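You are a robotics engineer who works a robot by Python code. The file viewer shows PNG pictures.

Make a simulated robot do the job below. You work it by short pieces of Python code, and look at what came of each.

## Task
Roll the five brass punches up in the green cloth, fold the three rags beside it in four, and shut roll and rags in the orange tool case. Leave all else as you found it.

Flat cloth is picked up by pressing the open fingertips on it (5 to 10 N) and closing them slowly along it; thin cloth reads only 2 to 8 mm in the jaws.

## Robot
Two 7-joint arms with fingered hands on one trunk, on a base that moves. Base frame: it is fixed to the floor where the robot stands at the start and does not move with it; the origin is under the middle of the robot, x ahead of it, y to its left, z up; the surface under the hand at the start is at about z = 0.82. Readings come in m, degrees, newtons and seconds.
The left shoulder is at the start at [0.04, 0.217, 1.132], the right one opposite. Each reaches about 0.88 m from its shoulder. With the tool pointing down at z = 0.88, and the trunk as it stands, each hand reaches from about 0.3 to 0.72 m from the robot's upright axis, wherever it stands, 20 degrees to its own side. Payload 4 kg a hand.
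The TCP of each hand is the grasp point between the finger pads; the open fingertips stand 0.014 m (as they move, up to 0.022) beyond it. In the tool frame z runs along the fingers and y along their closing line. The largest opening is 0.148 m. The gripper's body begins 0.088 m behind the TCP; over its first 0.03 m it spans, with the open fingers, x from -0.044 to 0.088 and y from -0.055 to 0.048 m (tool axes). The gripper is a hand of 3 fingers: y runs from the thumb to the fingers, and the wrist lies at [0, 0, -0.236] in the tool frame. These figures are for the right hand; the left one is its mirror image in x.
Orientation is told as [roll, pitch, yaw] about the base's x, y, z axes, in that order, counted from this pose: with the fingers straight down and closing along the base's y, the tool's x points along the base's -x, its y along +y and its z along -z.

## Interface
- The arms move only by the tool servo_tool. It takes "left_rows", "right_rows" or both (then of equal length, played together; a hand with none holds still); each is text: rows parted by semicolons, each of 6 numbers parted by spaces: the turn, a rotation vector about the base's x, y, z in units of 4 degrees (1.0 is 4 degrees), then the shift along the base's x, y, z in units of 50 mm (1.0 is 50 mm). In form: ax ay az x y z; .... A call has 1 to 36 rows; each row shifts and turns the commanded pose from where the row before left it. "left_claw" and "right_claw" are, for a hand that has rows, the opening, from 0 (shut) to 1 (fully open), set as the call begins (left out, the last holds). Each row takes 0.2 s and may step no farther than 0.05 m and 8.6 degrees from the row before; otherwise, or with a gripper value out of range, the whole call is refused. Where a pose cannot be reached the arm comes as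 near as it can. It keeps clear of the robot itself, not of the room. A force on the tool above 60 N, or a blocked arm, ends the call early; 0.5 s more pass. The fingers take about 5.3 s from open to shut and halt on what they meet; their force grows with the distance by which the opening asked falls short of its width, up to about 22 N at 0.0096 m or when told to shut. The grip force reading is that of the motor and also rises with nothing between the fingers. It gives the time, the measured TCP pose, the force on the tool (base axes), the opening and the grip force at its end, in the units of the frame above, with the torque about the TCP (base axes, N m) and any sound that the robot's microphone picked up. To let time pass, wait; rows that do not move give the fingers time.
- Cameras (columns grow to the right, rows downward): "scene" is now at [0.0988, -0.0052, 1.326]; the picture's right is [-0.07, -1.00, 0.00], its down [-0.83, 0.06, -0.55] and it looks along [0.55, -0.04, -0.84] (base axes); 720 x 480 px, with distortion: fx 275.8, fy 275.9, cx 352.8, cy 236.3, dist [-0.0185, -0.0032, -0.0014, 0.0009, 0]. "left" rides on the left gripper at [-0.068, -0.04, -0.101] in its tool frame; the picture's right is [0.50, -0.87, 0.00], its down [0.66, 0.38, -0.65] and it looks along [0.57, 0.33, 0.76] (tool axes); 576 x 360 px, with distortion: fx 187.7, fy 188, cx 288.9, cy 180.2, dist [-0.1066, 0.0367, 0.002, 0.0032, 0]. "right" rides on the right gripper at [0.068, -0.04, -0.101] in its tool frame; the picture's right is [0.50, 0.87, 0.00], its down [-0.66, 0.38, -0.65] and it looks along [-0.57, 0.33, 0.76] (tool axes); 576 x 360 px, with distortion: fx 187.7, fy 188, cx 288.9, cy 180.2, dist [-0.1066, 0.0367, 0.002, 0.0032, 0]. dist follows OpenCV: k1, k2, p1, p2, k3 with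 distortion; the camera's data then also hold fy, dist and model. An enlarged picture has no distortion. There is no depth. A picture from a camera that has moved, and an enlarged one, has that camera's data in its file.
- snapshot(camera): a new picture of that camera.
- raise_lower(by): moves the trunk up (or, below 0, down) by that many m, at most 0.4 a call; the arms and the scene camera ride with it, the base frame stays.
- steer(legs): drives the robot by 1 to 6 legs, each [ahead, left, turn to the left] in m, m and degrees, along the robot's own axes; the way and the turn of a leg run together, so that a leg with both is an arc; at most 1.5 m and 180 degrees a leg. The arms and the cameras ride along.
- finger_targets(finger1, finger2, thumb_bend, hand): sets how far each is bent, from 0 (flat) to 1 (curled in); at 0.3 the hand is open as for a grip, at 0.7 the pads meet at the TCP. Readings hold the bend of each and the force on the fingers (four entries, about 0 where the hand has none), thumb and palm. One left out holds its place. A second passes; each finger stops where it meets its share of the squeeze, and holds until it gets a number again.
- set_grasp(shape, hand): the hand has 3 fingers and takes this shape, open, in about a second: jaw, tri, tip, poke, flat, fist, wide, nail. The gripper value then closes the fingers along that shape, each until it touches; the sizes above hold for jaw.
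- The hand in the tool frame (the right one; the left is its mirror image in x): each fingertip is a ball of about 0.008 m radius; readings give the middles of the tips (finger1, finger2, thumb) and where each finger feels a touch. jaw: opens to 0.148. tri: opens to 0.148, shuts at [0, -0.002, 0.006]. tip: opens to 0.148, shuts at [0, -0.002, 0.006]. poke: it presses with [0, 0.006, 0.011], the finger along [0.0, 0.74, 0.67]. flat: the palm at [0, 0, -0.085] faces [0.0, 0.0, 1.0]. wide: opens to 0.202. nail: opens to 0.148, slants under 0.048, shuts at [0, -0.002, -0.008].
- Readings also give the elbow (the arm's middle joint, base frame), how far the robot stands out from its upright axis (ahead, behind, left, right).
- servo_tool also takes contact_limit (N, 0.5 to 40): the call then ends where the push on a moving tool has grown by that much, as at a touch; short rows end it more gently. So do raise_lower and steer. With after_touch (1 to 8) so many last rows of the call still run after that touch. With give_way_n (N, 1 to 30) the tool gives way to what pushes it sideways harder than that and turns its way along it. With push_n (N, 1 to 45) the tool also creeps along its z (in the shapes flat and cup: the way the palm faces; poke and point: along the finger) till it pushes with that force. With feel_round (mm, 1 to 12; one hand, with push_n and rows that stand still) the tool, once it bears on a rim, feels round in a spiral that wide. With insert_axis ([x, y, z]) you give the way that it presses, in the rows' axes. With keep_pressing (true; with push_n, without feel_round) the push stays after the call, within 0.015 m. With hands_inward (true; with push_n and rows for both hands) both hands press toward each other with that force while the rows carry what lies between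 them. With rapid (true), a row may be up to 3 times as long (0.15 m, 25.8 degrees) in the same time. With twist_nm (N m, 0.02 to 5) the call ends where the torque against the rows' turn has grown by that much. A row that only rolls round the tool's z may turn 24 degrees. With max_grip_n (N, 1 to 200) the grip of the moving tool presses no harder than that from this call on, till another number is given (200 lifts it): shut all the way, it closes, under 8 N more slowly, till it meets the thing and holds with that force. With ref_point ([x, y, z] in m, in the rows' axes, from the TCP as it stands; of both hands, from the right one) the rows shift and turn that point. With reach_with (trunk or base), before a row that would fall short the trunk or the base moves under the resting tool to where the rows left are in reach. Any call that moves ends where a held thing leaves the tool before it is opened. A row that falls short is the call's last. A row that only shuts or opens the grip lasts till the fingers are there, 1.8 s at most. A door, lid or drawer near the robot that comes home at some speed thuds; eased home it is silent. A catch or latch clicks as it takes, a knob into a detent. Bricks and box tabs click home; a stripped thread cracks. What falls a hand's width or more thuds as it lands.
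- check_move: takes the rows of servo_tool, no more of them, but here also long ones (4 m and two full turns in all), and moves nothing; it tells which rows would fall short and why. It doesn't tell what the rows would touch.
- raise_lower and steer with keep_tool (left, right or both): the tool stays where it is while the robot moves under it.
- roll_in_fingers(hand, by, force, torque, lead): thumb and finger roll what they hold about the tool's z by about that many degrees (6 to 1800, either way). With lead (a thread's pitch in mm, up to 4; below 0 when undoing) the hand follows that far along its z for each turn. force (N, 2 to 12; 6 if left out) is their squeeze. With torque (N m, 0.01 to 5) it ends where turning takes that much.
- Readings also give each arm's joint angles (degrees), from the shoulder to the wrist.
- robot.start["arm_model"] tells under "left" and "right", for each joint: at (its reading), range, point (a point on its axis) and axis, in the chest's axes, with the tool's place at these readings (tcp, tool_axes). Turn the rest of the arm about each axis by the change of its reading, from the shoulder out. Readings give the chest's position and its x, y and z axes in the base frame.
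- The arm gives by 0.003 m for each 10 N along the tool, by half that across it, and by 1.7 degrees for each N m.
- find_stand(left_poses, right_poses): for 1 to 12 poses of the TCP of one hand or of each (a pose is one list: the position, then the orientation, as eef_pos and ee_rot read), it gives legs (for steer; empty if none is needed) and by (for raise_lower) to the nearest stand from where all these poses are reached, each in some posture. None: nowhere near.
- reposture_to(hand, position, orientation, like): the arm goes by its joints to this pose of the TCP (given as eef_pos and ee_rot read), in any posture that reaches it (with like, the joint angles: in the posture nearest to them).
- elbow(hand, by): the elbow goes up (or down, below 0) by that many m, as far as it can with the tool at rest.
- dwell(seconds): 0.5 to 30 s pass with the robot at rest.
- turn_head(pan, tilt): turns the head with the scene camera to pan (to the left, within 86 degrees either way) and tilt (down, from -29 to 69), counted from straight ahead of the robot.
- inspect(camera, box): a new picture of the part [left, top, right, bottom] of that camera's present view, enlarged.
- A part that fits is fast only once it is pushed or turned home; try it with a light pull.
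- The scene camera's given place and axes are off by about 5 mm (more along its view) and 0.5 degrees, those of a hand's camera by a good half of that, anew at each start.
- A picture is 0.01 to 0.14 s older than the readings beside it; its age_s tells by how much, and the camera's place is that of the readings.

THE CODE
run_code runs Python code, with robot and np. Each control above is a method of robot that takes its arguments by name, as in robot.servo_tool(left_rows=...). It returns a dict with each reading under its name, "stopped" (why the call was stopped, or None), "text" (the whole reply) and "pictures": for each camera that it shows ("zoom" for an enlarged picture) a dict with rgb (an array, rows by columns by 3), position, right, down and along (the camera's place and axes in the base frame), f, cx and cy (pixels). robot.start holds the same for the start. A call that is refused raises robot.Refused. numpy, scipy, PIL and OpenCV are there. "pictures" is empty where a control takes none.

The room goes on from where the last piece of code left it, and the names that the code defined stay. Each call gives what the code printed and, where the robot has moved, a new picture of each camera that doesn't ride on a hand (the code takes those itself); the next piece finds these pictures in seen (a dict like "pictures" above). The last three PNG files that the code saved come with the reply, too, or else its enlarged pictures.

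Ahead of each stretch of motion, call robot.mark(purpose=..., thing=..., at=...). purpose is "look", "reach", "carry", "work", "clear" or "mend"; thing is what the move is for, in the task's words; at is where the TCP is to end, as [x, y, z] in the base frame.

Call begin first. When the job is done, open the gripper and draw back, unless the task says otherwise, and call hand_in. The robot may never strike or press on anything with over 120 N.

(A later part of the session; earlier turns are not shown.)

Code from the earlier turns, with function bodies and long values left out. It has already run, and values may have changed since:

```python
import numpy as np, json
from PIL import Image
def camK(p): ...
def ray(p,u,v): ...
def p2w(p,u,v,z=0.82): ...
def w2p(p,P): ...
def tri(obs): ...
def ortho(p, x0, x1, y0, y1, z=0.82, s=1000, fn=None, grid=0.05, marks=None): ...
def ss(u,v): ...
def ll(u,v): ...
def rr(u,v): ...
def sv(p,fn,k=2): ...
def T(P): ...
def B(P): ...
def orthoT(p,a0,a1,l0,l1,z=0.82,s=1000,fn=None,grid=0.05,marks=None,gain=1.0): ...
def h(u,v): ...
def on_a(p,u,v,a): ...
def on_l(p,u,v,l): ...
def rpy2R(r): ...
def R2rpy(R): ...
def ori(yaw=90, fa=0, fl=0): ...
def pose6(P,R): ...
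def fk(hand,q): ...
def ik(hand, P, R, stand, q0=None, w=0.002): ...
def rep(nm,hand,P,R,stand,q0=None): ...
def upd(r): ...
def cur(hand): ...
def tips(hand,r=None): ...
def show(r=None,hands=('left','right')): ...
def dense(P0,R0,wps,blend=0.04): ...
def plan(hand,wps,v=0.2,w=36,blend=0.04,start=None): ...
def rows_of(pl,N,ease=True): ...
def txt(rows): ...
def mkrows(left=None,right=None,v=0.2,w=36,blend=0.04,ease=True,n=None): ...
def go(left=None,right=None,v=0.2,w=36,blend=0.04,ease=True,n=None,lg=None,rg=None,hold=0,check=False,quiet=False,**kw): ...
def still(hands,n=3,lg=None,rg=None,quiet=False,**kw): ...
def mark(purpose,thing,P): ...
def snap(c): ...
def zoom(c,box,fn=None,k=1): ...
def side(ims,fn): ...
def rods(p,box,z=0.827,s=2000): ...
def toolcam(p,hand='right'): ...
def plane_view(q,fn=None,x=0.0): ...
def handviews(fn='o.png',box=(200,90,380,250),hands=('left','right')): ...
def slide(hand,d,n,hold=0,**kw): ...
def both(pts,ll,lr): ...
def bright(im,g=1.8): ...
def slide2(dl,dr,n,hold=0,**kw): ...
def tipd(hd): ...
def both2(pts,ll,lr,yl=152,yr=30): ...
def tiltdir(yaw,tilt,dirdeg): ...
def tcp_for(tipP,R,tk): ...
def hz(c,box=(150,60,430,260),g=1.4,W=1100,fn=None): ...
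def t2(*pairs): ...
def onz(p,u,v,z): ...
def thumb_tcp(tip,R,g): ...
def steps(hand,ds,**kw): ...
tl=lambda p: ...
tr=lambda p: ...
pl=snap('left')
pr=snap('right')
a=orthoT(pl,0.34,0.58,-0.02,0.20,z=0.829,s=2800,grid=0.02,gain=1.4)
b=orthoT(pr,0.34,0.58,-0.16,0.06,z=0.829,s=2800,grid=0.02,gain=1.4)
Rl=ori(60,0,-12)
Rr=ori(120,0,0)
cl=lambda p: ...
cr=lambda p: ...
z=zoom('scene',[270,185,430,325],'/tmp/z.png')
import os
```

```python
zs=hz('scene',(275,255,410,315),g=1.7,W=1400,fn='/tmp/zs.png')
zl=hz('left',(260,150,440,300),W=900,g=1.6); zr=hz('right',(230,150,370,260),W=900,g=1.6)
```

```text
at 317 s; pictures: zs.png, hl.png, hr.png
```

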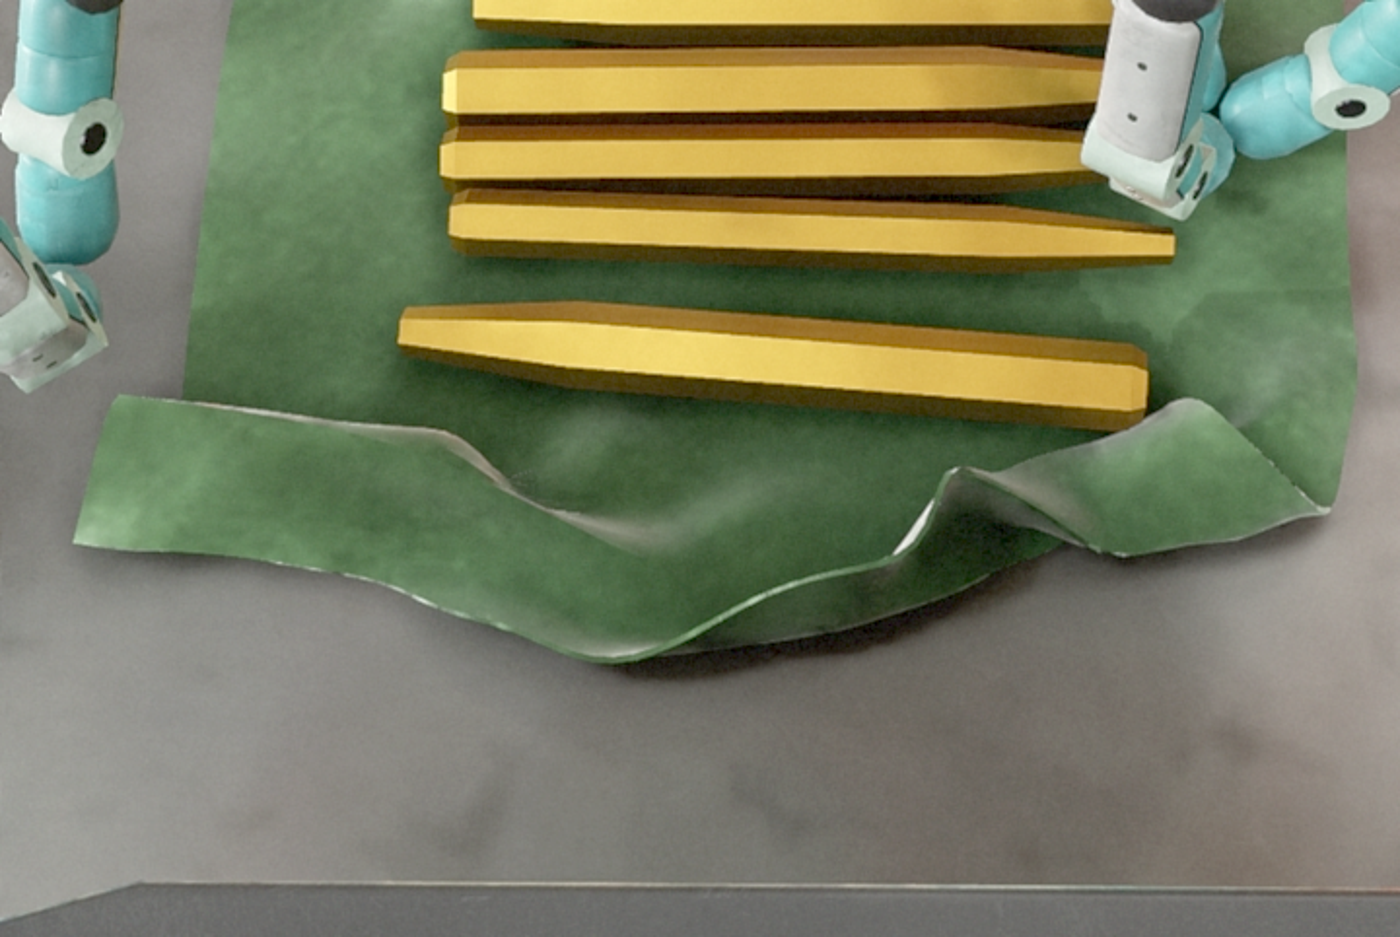

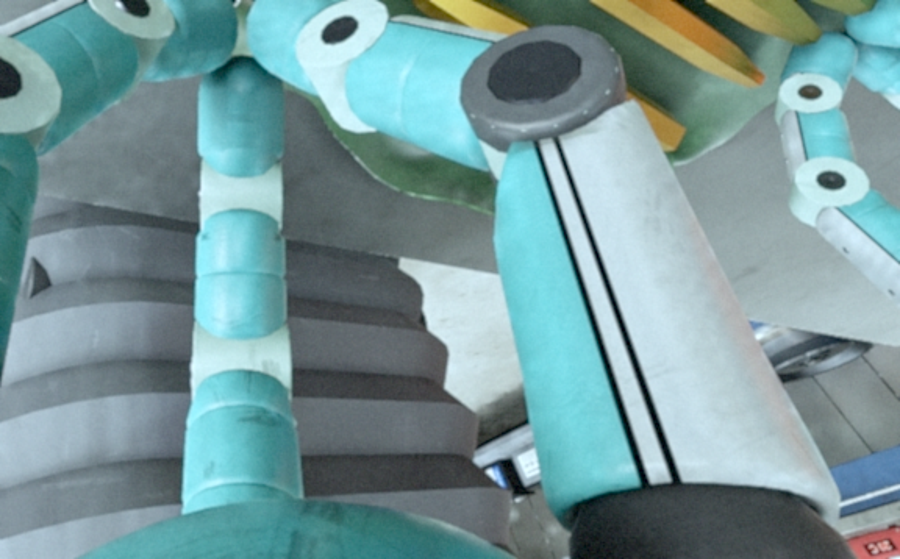

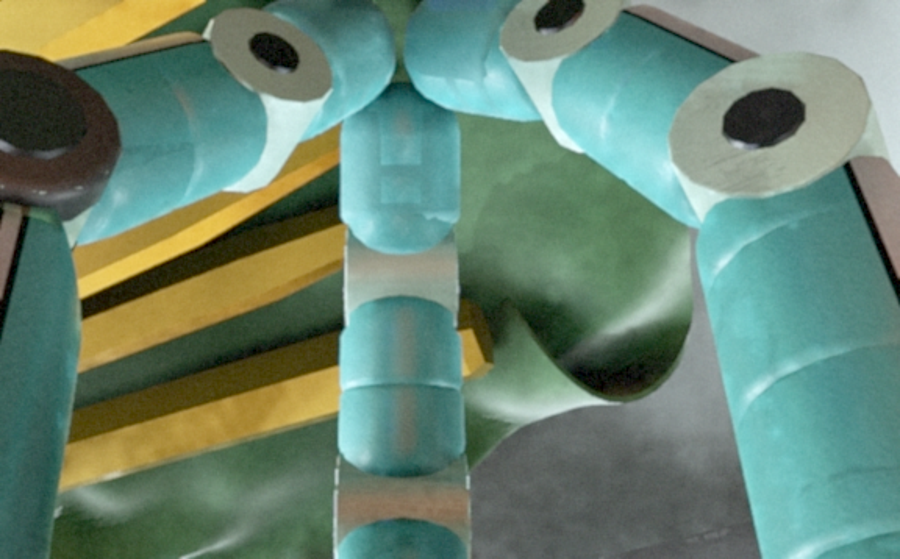

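```python
mark('reach','green cloth',(0.385,-0.06,0.89))
go(left=[((0.385,0.115,0.892),ori(90))],right=[((0.478,-0.095,0.865),ori(118)),((0.43,-0.085,0.893),ori(100)),((0.385,-0.065,0.892),ori(90))],lg=0.05,rg=0.05,v=0.12,hold=1)
zl=hz('left',(190,70,390,230),W=1100,g=1.6); zr=hz('right',(190,70,390,230),W=1100,g=1.6)
```

```text
t=319.0 stopped=None base [0.034, 0.0059, 17.0] chest z 1.1317
  left P [0.3854 0.1149 0.8915] rpy [ 0.3 -0.4 89.9] F [0.6 1.2 0.8] gap 0.05 grip 0.1 jaw ff [0.0, 0.1, 0.0, 0.0, 0.0] q [92, 34, -93, 132, -124, 106, 65]
  right P [ 0.385  -0.0646  0.8922] rpy [-0.2 -0.1 90. ] F [ 0.9 -0.5 -0.4] gap 0.0512 grip 0.0 jaw ff [0.0, 0.0, 0.0, 0.0, 0.0] q [96, 24, -98, 129, -120, 99, 74]
  * left joints allow a turn about the tool's z of: [250.0, -140.0] | right joints allow a turn about the tool's z of: [130.0, -250.0]
  wall 4s rows 9
at 319 s; pictures: scene, hl.png, hr.png
```

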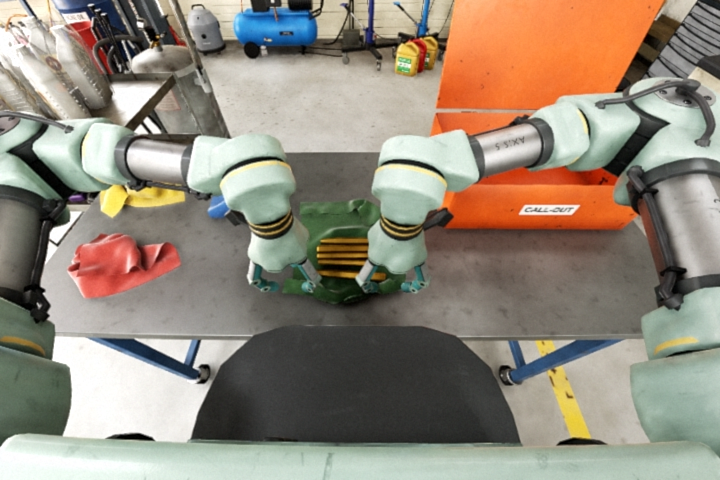

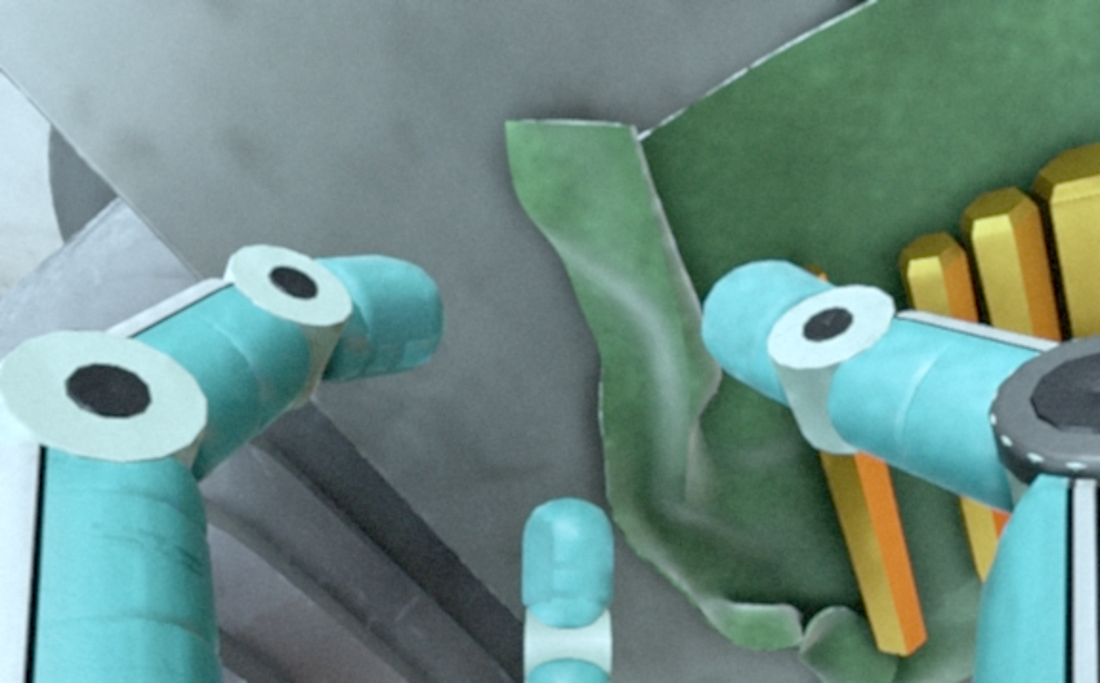

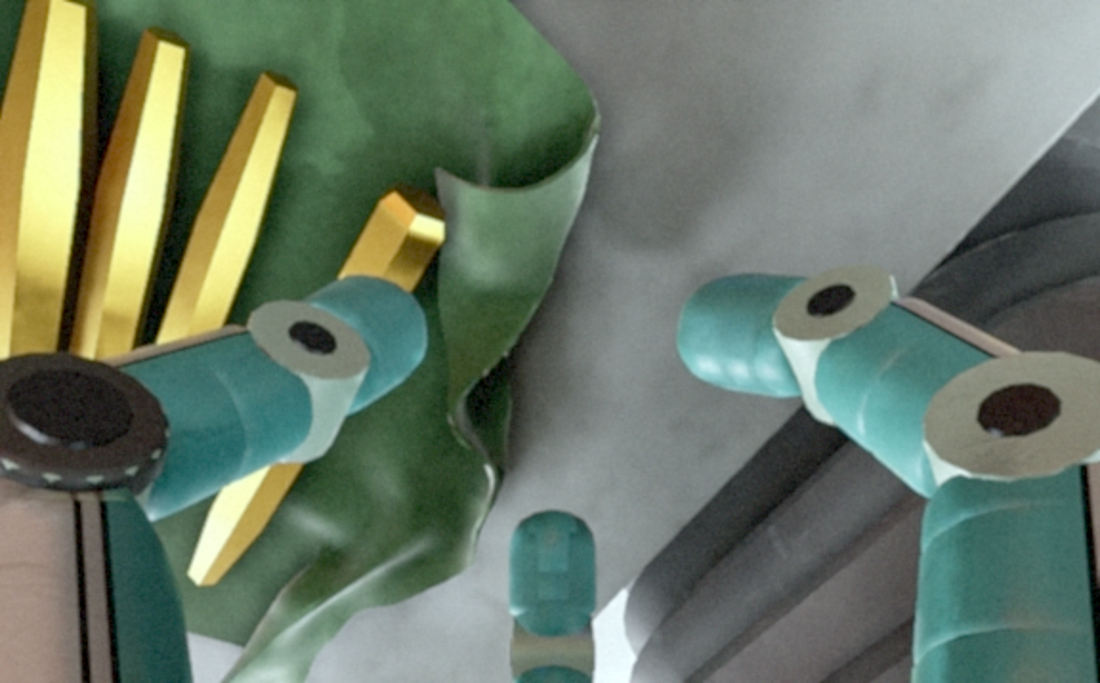

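```python
print('L corner',t2((zs,(75,545)),(zl,(507,122))))
print('L hem fold',t2((zs,(118,397)),(zl,(635,126))))
print('L fold kink',t2((zs,(445,432)),(zl,(720,378))),t2((zl,(720,378)),(zr,(300,570))))
print('rod5 L tip',t2((zs,(400,328)),(zr,(200,585))))
print('rod4 L end top',t2((zs,(452,220)),(zl,(925,255))))
print('rod5 R end',t2((zs,(1145,385)),(zr,(412,205))),t2((zr,(412,205)),(zl,(905,650))))
print('R corner',t2((zs,(1195,400)),(zr,(437,170))))
print('R curl',t2((zs,(1330,510)),(zr,(590,150))))
print('S peak',t2((zs,(960,468)),(zr,(452,418))),t2((zr,(452,418)),(zl,(795,610))))
print('mid low',t2((zs,(610,662)),(zr,(470,570))),t2((zl,(630,550)),(zr,(470,570))))
a=orthoT(zl,0.33,0.47,0.0,0.16,z=0.83,s=3500,grid=0.02,gain=1.5)
b=orthoT(zr,0.33,0.47,-0.13,0.03,z=0.835,s=3500,grid=0.02,gain=1.5)
side([a,b],'/tmp/o2.png')
```

```text
L corner (array([0.3916, 0.1442, 0.8124]), [0.0005, 0.0005])
L hem fold (array([0.4163, 0.1351, 0.8293]), [0.0007, 0.0007])
L fold kink (array([0.4086, 0.0695, 0.8293]), [0.0007, 0.0007]) (array([0.406 , 0.0671, 0.827 ]), [0.0028, 0.0028])
rod5 L tip (array([0.429 , 0.0801, 0.8349]), [0.0006, 0.0006])
rod4 L end top (array([0.4626, 0.073 , 0.8224]), [0.0006, 0.0006])
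rod5 R end (array([ 0.4179, -0.0669,  0.8341]), [0.0027, 0.0027]) (array([ 0.4214, -0.0642,  0.8329]), [0.0018, 0.0018])
R corner (array([ 0.4159, -0.0762,  0.8324]), [0.0034, 0.0034])
R curl (array([ 0.3907, -0.0979,  0.8355]), [0.005, 0.005])
S peak (array([ 0.3909, -0.0297,  0.8487]), [0.0012, 0.0012]) (array([ 0.3935, -0.0208,  0.837 ]), [0.0044, 0.0044])
mid low (array([0.3579, 0.0346, 0.8322]), [0.0005, 0.0005]) (array([0.3616, 0.0292, 0.8361]), [0.0022, 0.0022])
at 319 s; pictures: o2.png
```

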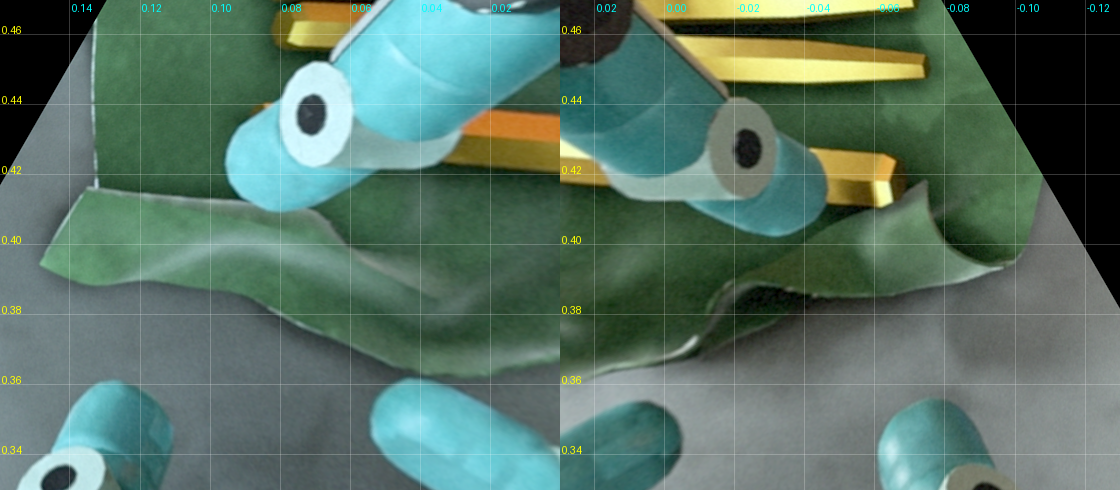

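```python
mark('reach','green cloth',(0.393,-0.079,0.8385))
go(left=[((0.400,0.106,0.87),ori(90)),((0.400,0.106,0.8378),ori(90))],right=[((0.393,-0.080,0.87),ori(90)),((0.393,-0.080,0.8385),ori(90))],v=0.1,blend=0.01)
zl=hz('left',(190,70,390,230),W=700,g=1.6); zr=hz('right',(190,70,390,230),W=700,g=1.6)
side([Image.open('/tmp/hl.png'),Image.open('/tmp/hr.png')],'/tmp/o2.png')
```

```text
t=320.4 stopped=None base [0.034, 0.0059, 17.0] chest z 1.1316
  left P [0.3996 0.1059 0.8377] rpy [-0.1  0.1 89.9] F [1.1 1.  0.5] gap 0.05 grip 0.0 jaw ff [0.1, 0.1, 0.0, 0.0, 0.1] q [86, 32, -97, 128, -131, 102, 65]
  right P [ 0.3933 -0.0803  0.8384] rpy [ 0.  -0.1 90. ] F [ 0.4 -0.3  0.6] gap 0.0512 grip 0.0 jaw ff [0.1, 0.1, 0.0, 0.0, 0.0] q [91, 26, -103, 127, -126, 96, 73]
  * left joints allow a turn about the tool's z of: [260.0, -140.0] | right joints allow a turn about the tool's z of: [130.0, -260.0]
  wall 2s rows 4
at 320 s; pictures: scene, hl.png, hr.png, o2.png
```

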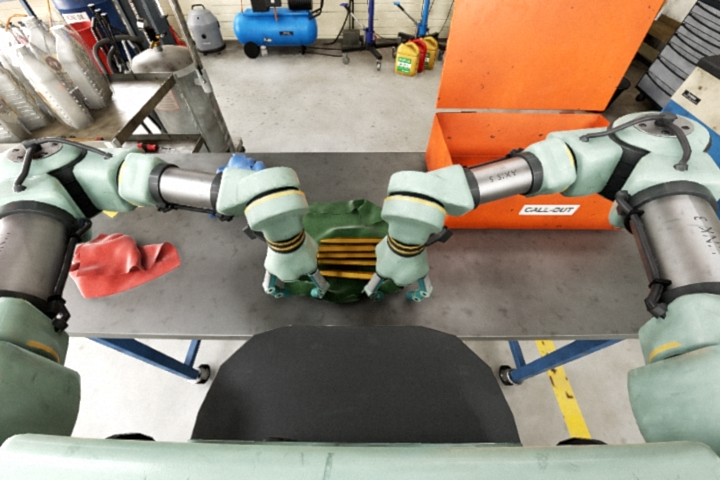

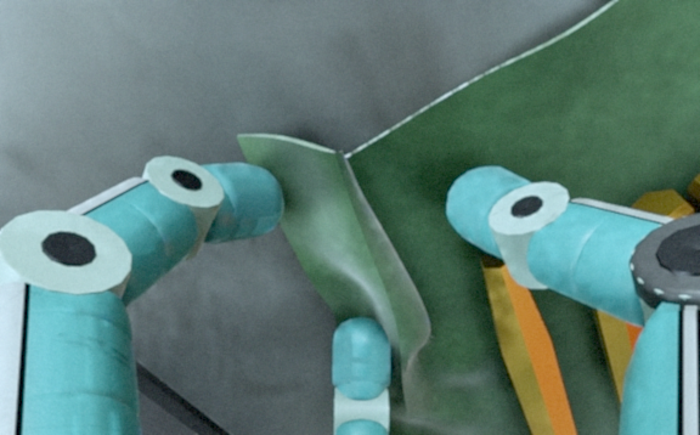

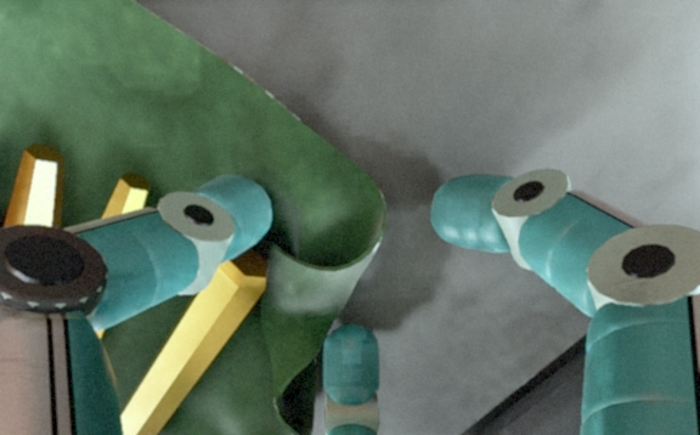

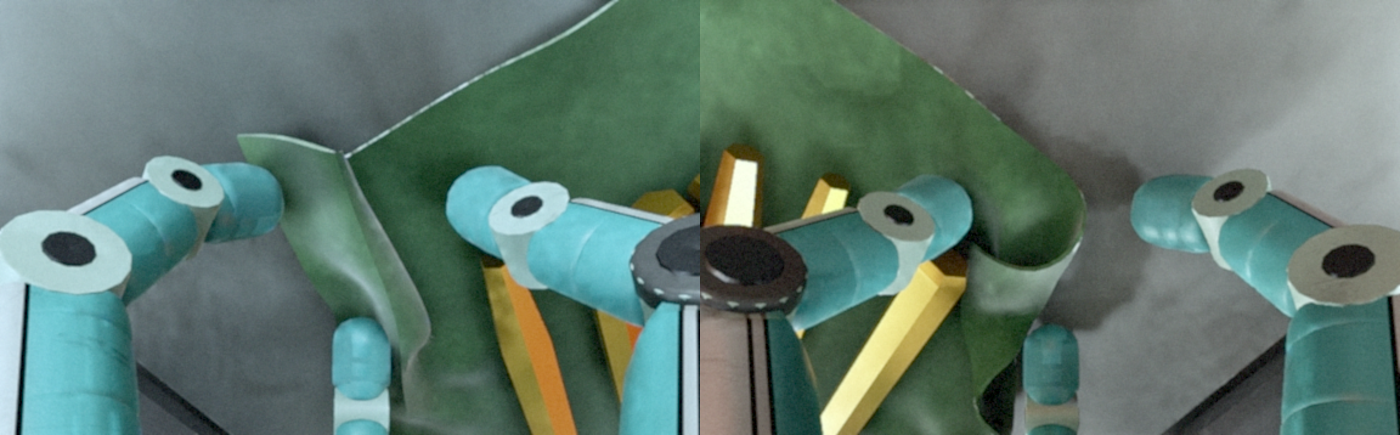

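```python
slide2((-0.011,-0.006,-0.0005),(0.0,0.002,-0.001),8,5,left_claw=0,right_claw=0)
tipd('left');tipd('right')
zl=hz('left',(190,70,390,230),W=700,g=1.6,fn='/tmp/a.jpg'); zr=hz('right',(190,70,390,230),W=700,g=1.6,fn='/tmp/b.jpg')
def hv(box=(190,70,390,230),W=700,g=1.5,fn='/tmp/hv.png'):
    global zl,zr
    zl=hz('left',box,W=W,g=g,fn='/tmp/a.jpg'); zr=hz('right',box,W=W,g=g,fn='/tmp/b.jpg')
    side([Image.open('/tmp/a.jpg'),Image.open('/tmp/b.jpg')],fn)
hv()
```

```text
t=323.4 stopped=None base [0.034, 0.0058, 17.0] chest z 1.1316
  left P [0.3895 0.1    0.8387] rpy [-0.2  0.2 90. ] F [1.7 0.6 4.4] gap 0.0 grip 21.9 jaw ff [0.0, 0.1, 0.0, 0.1, 0.0] q [86, 31, -97, 130, -131, 103, 67]
  right P [ 0.3933 -0.0786  0.8384] rpy [ 0.  -0.1 90. ] F [ 0.2 -0.9  2.6] gap 0.0 grip 22.4 jaw ff [0.0, 0.1, 0.0, 0.1, 0.0] q [90, 26, -103, 127, -126, 96, 73]
  * left joints allow a turn about the tool's z of: [260.0, -130.0] | right joints allow a turn about the tool's z of: [130.0, -260.0]
left tip dist [0.009, 0.0152, 0.0154] mid [0.39   0.0994 0.8319]
right tip dist [0.0119, 0.0151, 0.0159] mid [ 0.3924 -0.0782  0.8317]
at 323 s; pictures: scene, hv.png
```

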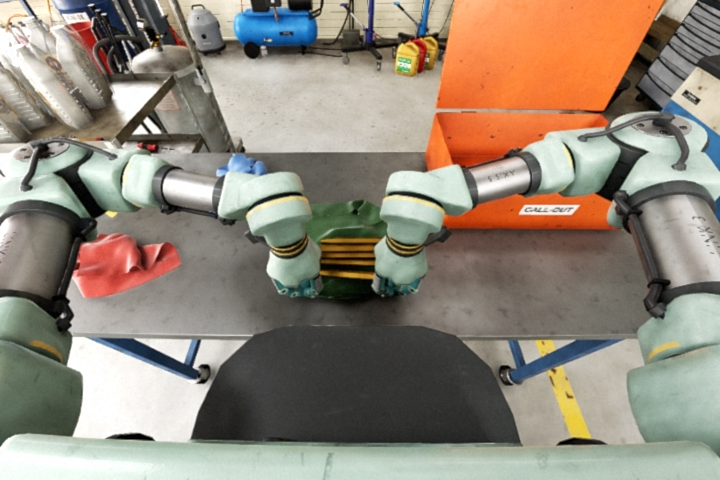

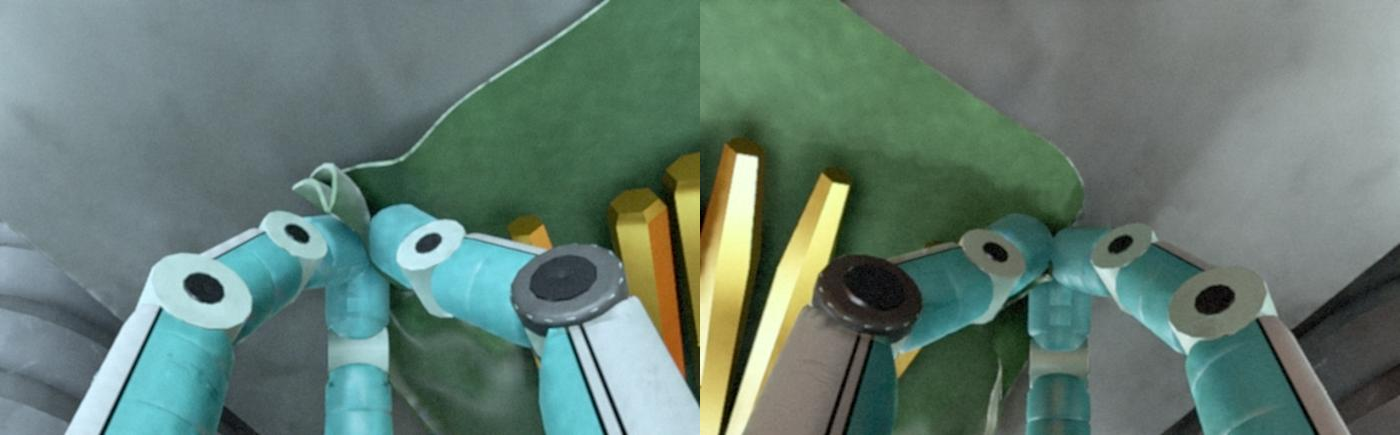

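```python
mark('work','green cloth',(0.40,-0.072,0.87))
go(left=[((0.398,0.094,0.868),ori(90))],right=[((0.400,-0.072,0.868),ori(90))],n=5)
tipd('left');tipd('right')
hv()
```

```text
t=325.0 stopped=None base [0.0339, 0.0059, 17.0] chest z 1.1316
  left P [0.3977 0.0938 0.8667] rpy [-0.1  0.1 89.9] F [0.1 0.7 0.1] gap 0.0 grip 21.8 jaw ff [0.0, 0.0, 0.0, 0.0, 0.0] q [89, 30, -94, 129, -127, 105, 66]
  right P [ 0.3993 -0.0722  0.867 ] rpy [ 0.  -0.1 89.9] F [ 0.1 -0.1 -0.7] gap 0.0 grip 22.1 jaw ff [0.0, 0.0, 0.1, 0.1, 0.0] q [94, 25, -100, 126, -122, 98, 71]
  * left joints allow a turn about the tool's z of: [250.0, -140.0] | right joints allow a turn about the tool's z of: [130.0, -250.0]
  wall 8s rows 5
left tip dist [0.009, 0.0142, 0.0145] mid [0.3978 0.0931 0.8603]
right tip dist [0.0119, 0.0151, 0.0159] mid [ 0.3984 -0.0717  0.8603]
at 325 s; pictures: scene, hv.png
```

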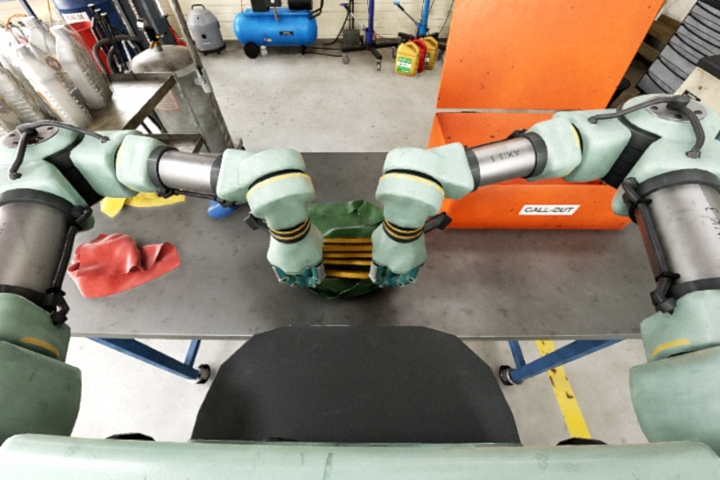

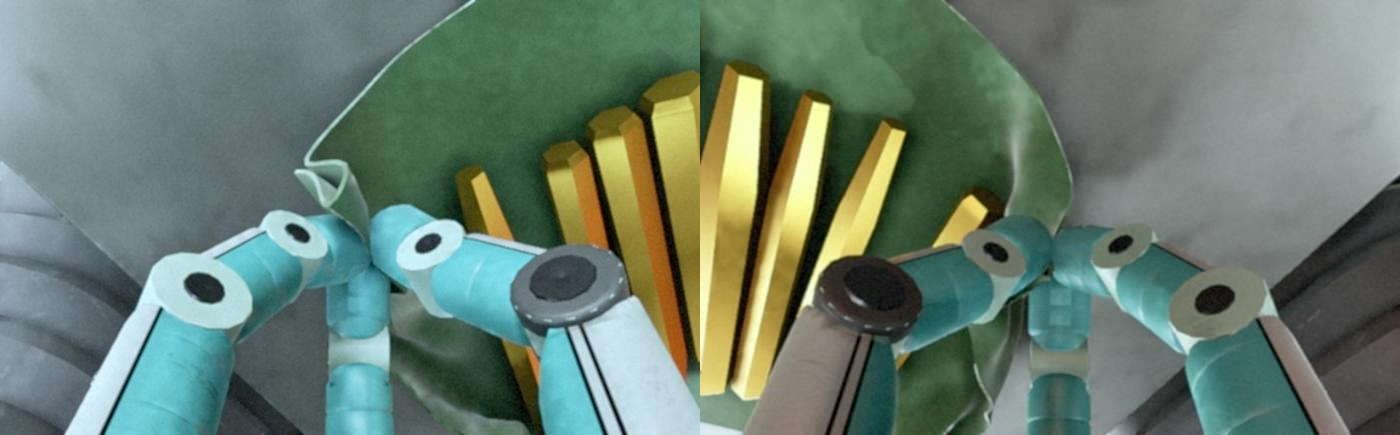

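```python
mark('work','green cloth',(0.50,-0.07,0.857))
go(left=[((0.422,0.092,0.880),ori(90)),((0.455,0.091,0.882),ori(90))],right=[((0.424,-0.071,0.880),ori(90)),((0.458,-0.070,0.882),ori(90))],v=0.05,blend=0.015)
tipd('left');tipd('right')
hv((150,40,430,240))
z=zoom('scene',[270,185,430,325],'/tmp/z.png')
```

```text
t=327.0 stopped=None base [0.034, 0.0059, 17.0] chest z 1.1316
  left P [0.4544 0.0917 0.8815] rpy [ 0.1 -0.3 90.3] F [-0.3  0.4  0. ] gap 0.0 grip 22.2 jaw ff [0.0, 0.0, 0.0, 0.0, 0.1] q [92, 29, -95, 117, -123, 104, 55]
  right P [ 0.4579 -0.0692  0.8823] rpy [ 0.  -0.1 90. ] F [-0.1 -0.4 -0.4] gap 0.0 grip 22.1 jaw ff [0.0, 0.0, 0.0, 0.1, 0.0] q [96, 25, -100, 114, -118, 97, 59]
  * left joints allow a turn about the tool's z of: [230.0, -150.0] | right joints allow a turn about the tool's z of: [140.0, -230.0]
  wall 8s rows 8
left tip dist [0.009, 0.0142, 0.0145] mid [0.4545 0.0911 0.8751]
right tip dist [0.0119, 0.0151, 0.0159] mid [ 0.4571 -0.0688  0.8756]
at 327 s; pictures: scene, hv.png, z.png
```

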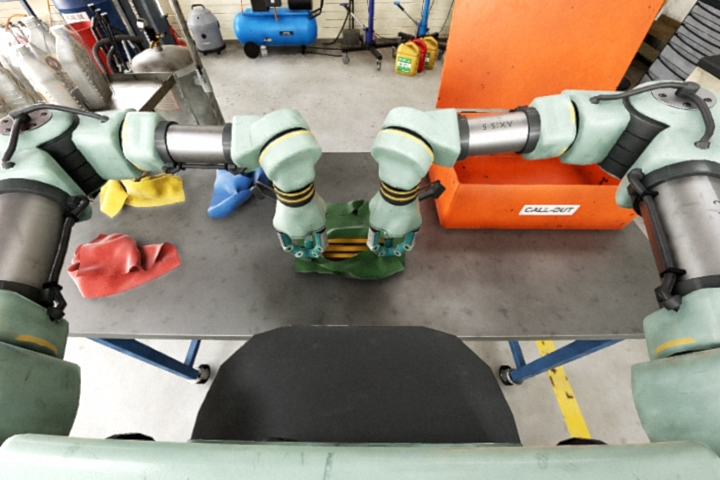

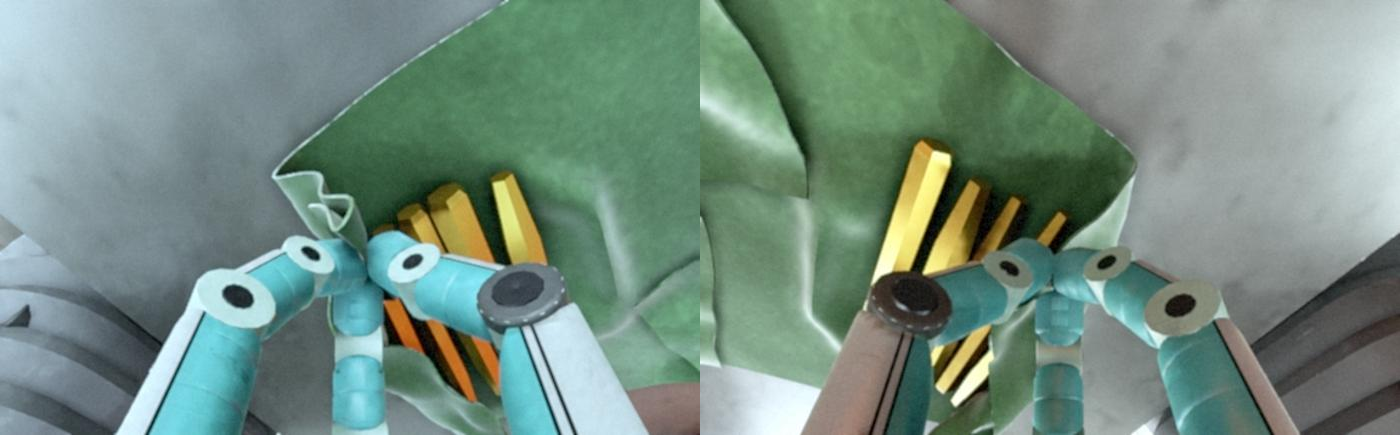

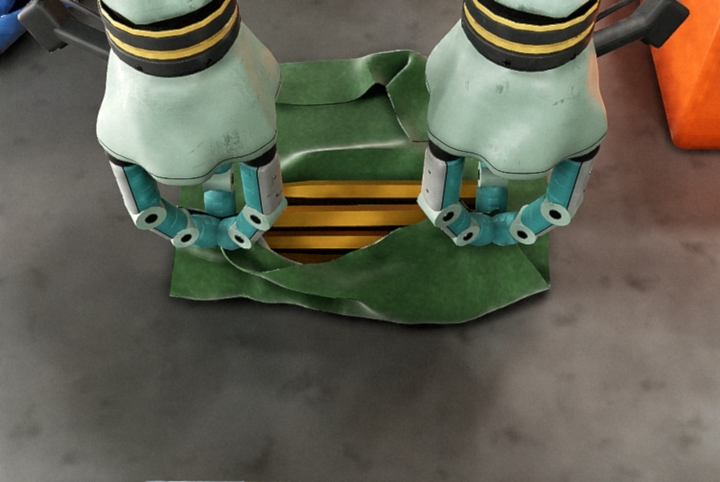

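```python
go(left=[((0.485,0.098,0.876),ori(90)),((0.508,0.100,0.862),ori(90))],right=[((0.492,-0.080,0.878),ori(90)),((0.52,-0.085,0.862),ori(90))],v=0.05,blend=0.015)
tipd('left');tipd('right')
hv((150,40,430,240))
z=zoom('scene',[270,185,430,325],'/tmp/z.png')
orthoT(z,0.34,0.70,-0.16,0.20,z=0.835,s=2500,fn='/tmp/o.png',grid=0.02,gain=1.5)
```

```text
t=329.3 stopped=None base [0.0339, 0.0059, 17.0] chest z 1.1316
  left P [0.5078 0.0995 0.8618] rpy [ 0.3  0.2 89.8] F [-0.3  0.2  0.3] gap 0.0 grip 22.2 jaw ff [0.0, 0.0, 0.0, 0.1, 0.0] q [90, 28, -96, 105, -122, 101, 45]
  right P [ 0.5197 -0.0851  0.8618] rpy [ 0.1  0.4 90. ] F [-1.2  0.4  0. ] gap 0.0 grip 22.0 jaw ff [0.0, 0.1, 0.0, 0.0, 0.0] q [94, 24, -102, 100, -117, 95, 47]
  * left joints allow a turn about the tool's z of: [220.0, -150.0] | right joints allow a turn about the tool's z of: [150.0, -220.0]
  wall 13s rows 9
left tip dist [0.009, 0.0142, 0.0145] mid [0.5079 0.0988 0.8554]
right tip dist [0.0119, 0.0151, 0.0159] mid [ 0.5188 -0.0847  0.8551]
at 329 s; pictures: scene, hv.png, z.png, o.png
```

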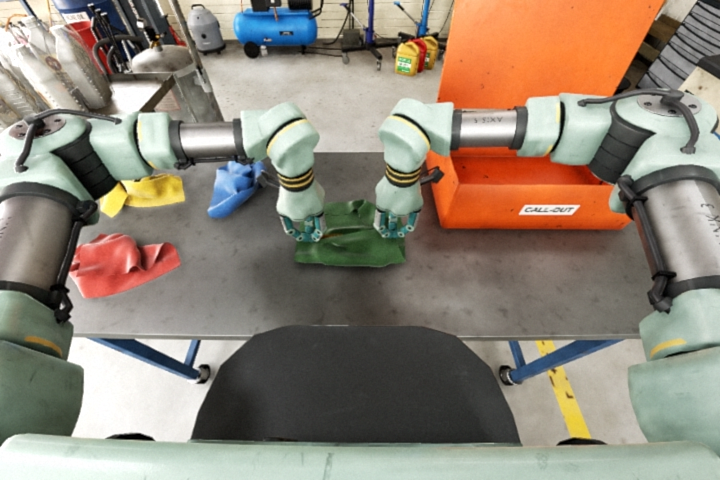

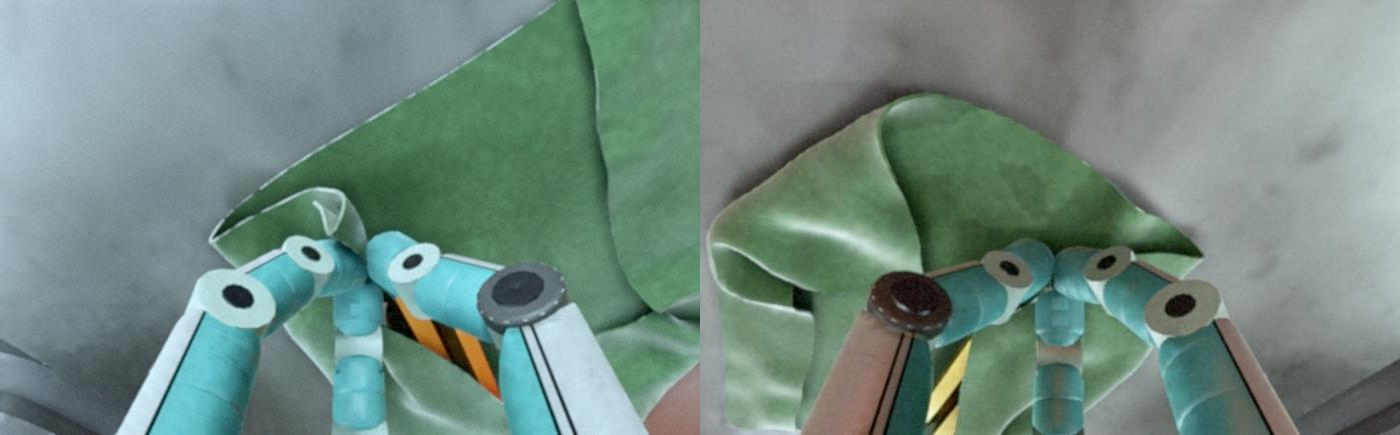

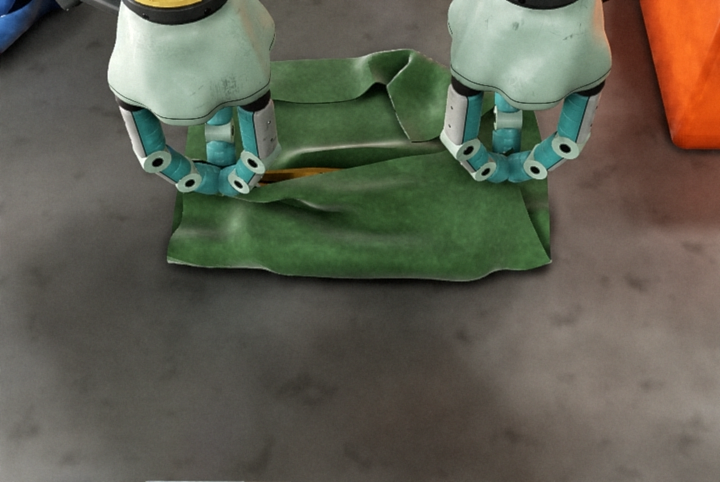

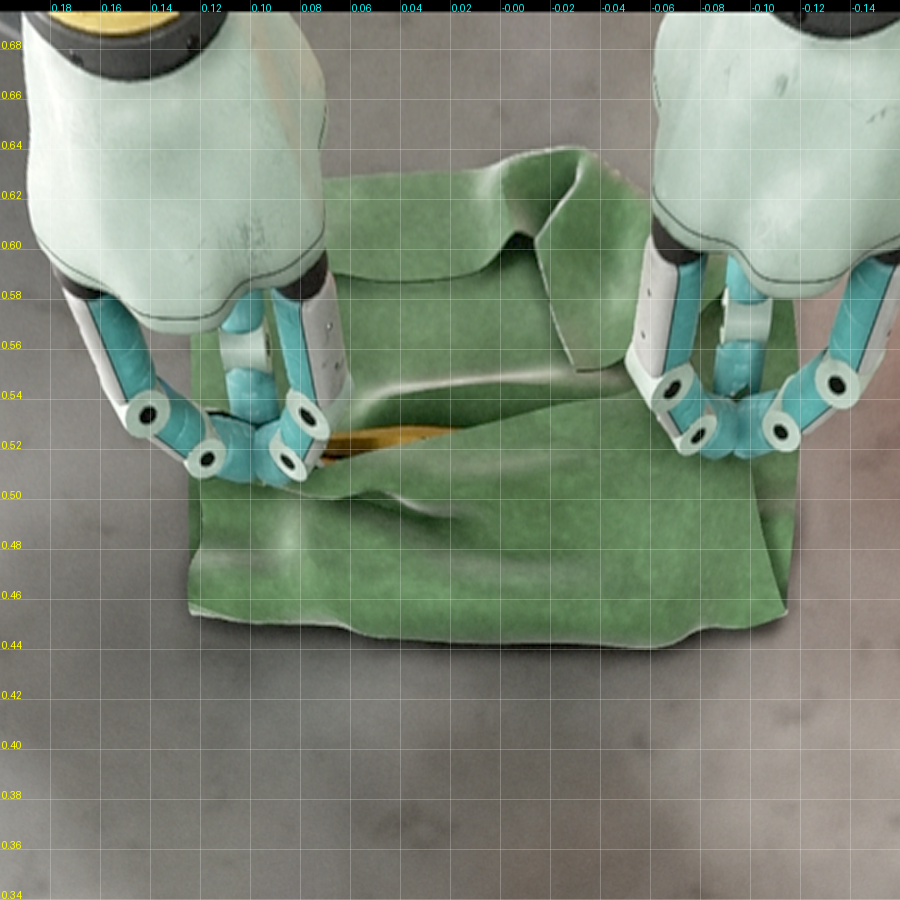

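```python
mark('clear','green cloth',(0.53,-0.085,0.87))
go(left=[((0.508,0.100,0.856),ori(90))],right=[((0.52,-0.085,0.857),ori(90))],n=1,hold=2,lg=0.042,rg=0.042,quiet=True)
mark('reach','green cloth',(0.585,-0.05,0.885))
go(left=[((0.548,0.102,0.855),ori(90)),((0.575,0.102,0.885),ori(90)),((0.608,0.10,0.885),ori(90))],right=[((0.53,-0.085,0.862),ori(90)),((0.555,-0.075,0.888),ori(90)),((0.585,-0.052,0.888),ori(90))],v=0.07,blend=0.012)
hv((150,40,430,240))
z=zoom('scene',[270,165,430,305],'/tmp/z.png')
a=orthoT(snap('left'),0.43,0.68,-0.02,0.17,z=0.828,s=2800,grid=0.02,gain=1.4,marks=tips('left'))
b=orthoT(snap('right'),0.43,0.68,-0.14,0.05,z=0.830,s=2800,grid=0.02,gain=1.4,marks=tips('right'))
side([a,b],'/tmp/o2.png')
```

```text
t=333.1 stopped=None base [0.034, 0.0059, 17.0] chest z 1.1316
  left P [0.6087 0.0999 0.8846] rpy [ 0.1  0.1 89.8] F [ 1.  -0.4  0.8] gap 0.0438 grip 0.0 jaw ff [0.0, 0.0, 0.0, 0.0, 0.0] q [94, 20, -98, 78, -117, 101, 25]
  right P [ 0.5852 -0.051   0.8879] rpy [ 0.3  0.  90. ] F [ 0.  -0.9 -0.3] gap 0.0431 grip 0.1 jaw ff [0.0, 0.0, 0.0, 0.0, 0.0] q [96, 15, -102, 80, -112, 97, 34]
  * left joints allow a turn about the tool's z of: [200.0, -170.0] | right joints allow a turn about the tool's z of: [160.0, -200.0]
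  wall 7s rows 10
at 333 s; pictures: scene, hv.png, z.png, o2.png
```

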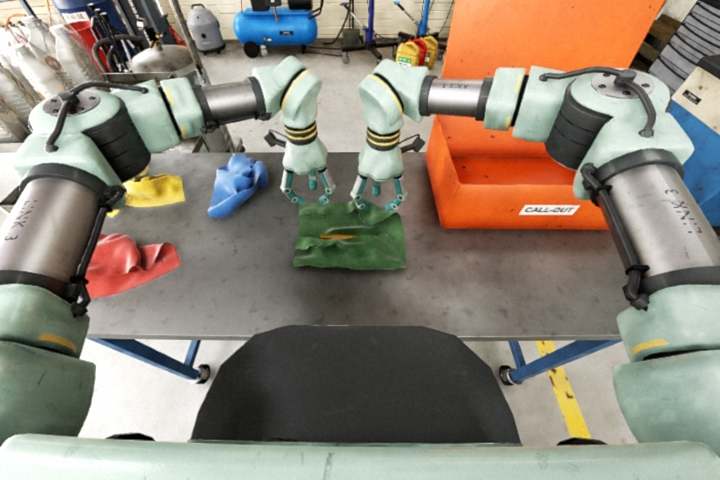

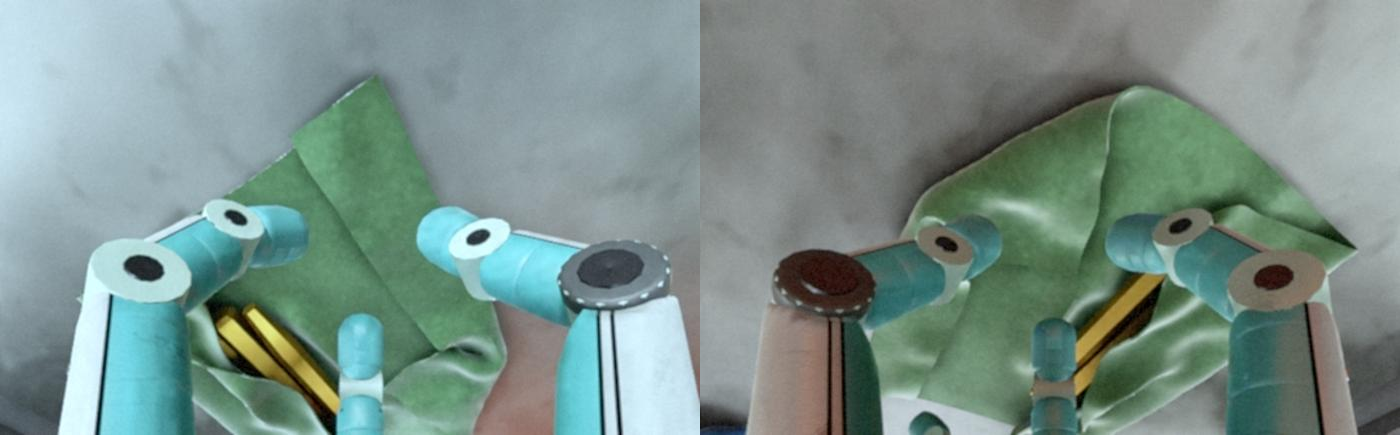

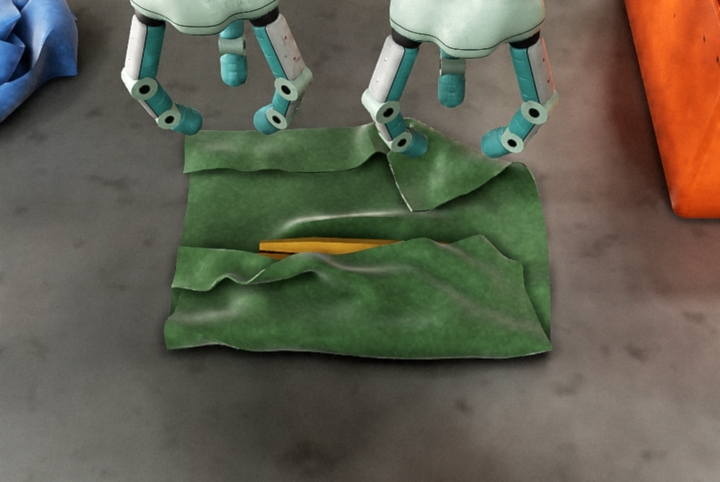

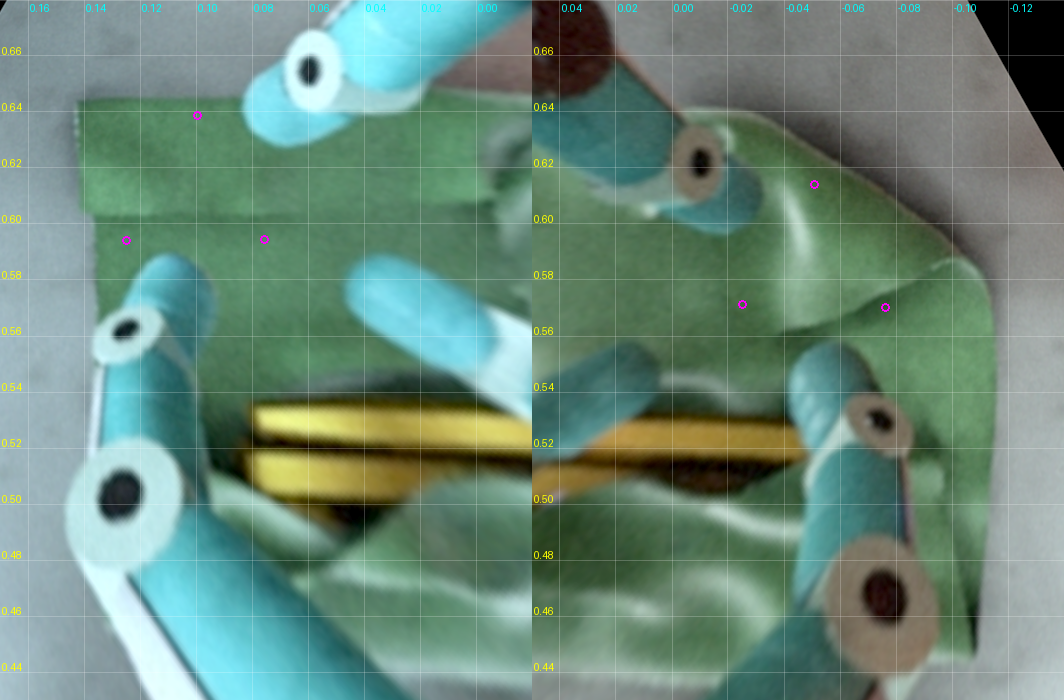

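```python
mark('reach','green cloth',(0.591,-0.055,0.838))
go(left=[((0.620,0.10,0.865),ori(90)),((0.620,0.10,0.8395),ori(90))],right=[((0.591,-0.055,0.868),ori(114)),((0.591,-0.055,0.8395),ori(116))],lg=0.040,rg=0.039,v=0.06,blend=0.01)
still(('left','right'),3,push_n=4)
hv((170,50,410,230),fn='/tmp/hv0.png')
slide2((0.018,-0.004,0),(0.016,0.006,0),7,5,left_claw=0,right_claw=0,push_n=4)
tipd('left');tipd('right')
hv((170,50,410,230))
z=zoom('scene',[270,165,430,305],'/tmp/z.png')
```

```text
t=335.0 stopped=None base [0.034, 0.0059, 17.0] chest z 1.1316
  left P [0.6203 0.0995 0.8398] rpy [-0.   0.1 89.8] F [-0.3  0.9  0.7] gap 0.0383 grip 0.0 jaw ff [0.0, 0.0, 0.0, 0.0, 0.0] q [89, 19, -99, 73, -118, 97, 24]
  right P [ 0.5912 -0.055   0.8392] rpy [ -0.2   0.2 116.2] F [0.1 0.1 0.7] gap 0.0375 grip 0.0 jaw ff [0.1, 0.0, 0.0, 0.1, 0.0] q [93, 14, -106, 78, -112, 91, 10]
  * left joints allow a turn about the tool's z of: [200.0, -170.0] | right joints allow a turn about the tool's z of: [190.0, -180.0]
  wall 4s rows 8
t=336.2 stopped=None base [0.034, 0.0059, 17.0] chest z 1.1316
  left P [0.6198 0.0997 0.8368] rpy [ 0.1  0.  89.9] F [0.4 0.6 3. ] gap 0.0387 grip 0.0 jaw ff [0.0, 0.1, 0.0, 0.0, 0.0] q [89, 19, -99, 73, -118, 97, 24]
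  right P [ 0.5907 -0.0554  0.8369] rpy [ -0.2   0.2 116.2] F [ 0.7 -0.   3.2] gap 0.0378 grip 0.0 jaw ff [0.1, 0.0, 0.1, 0.0, 0.0] q [93, 15, -106, 78, -112, 90, 10]
  * left joints allow a turn about the tool's z of: [200.0, -170.0] | right joints allow a turn about the tool's z of: [190.0, -180.0]
t=338.7 stopped=None base [0.034, 0.0059, 17.0] chest z 1.1316
  left P [0.6377 0.0958 0.8377] rpy [ 0.   0.1 89.9] F [-0.6 -0.2  2.9] gap 0.0 grip 22.5 jaw ff [0.1, 0.1, 0.0, 0.0, 0.1] q [89, 16, -99, 66, -117, 97, 20]
  right P [ 0.6061 -0.0491  0.8377] rpy [ -0.2   0.1 116.2] F [-1.4 -0.3  3.3] gap 0.0016 grip 21.8 jaw ff [0.0, 0.1, 0.0, 0.0, 0.0] q [92, 12, -106, 73, -110, 91, 6]
  * left joints allow a turn about the tool's z of: [190.0, -170.0] | right joints allow a turn about the tool's z of: [190.0, -180.0]
left tip dist [0.0164, 0.0167, 0.0103] mid [0.6344 0.0981 0.8305]
right tip dist [0.0198, 0.0181, 0.0184] mid [ 0.604  -0.0502  0.8312]
at 339 s; pictures: scene, hv0.png, hv.png, z.png
```

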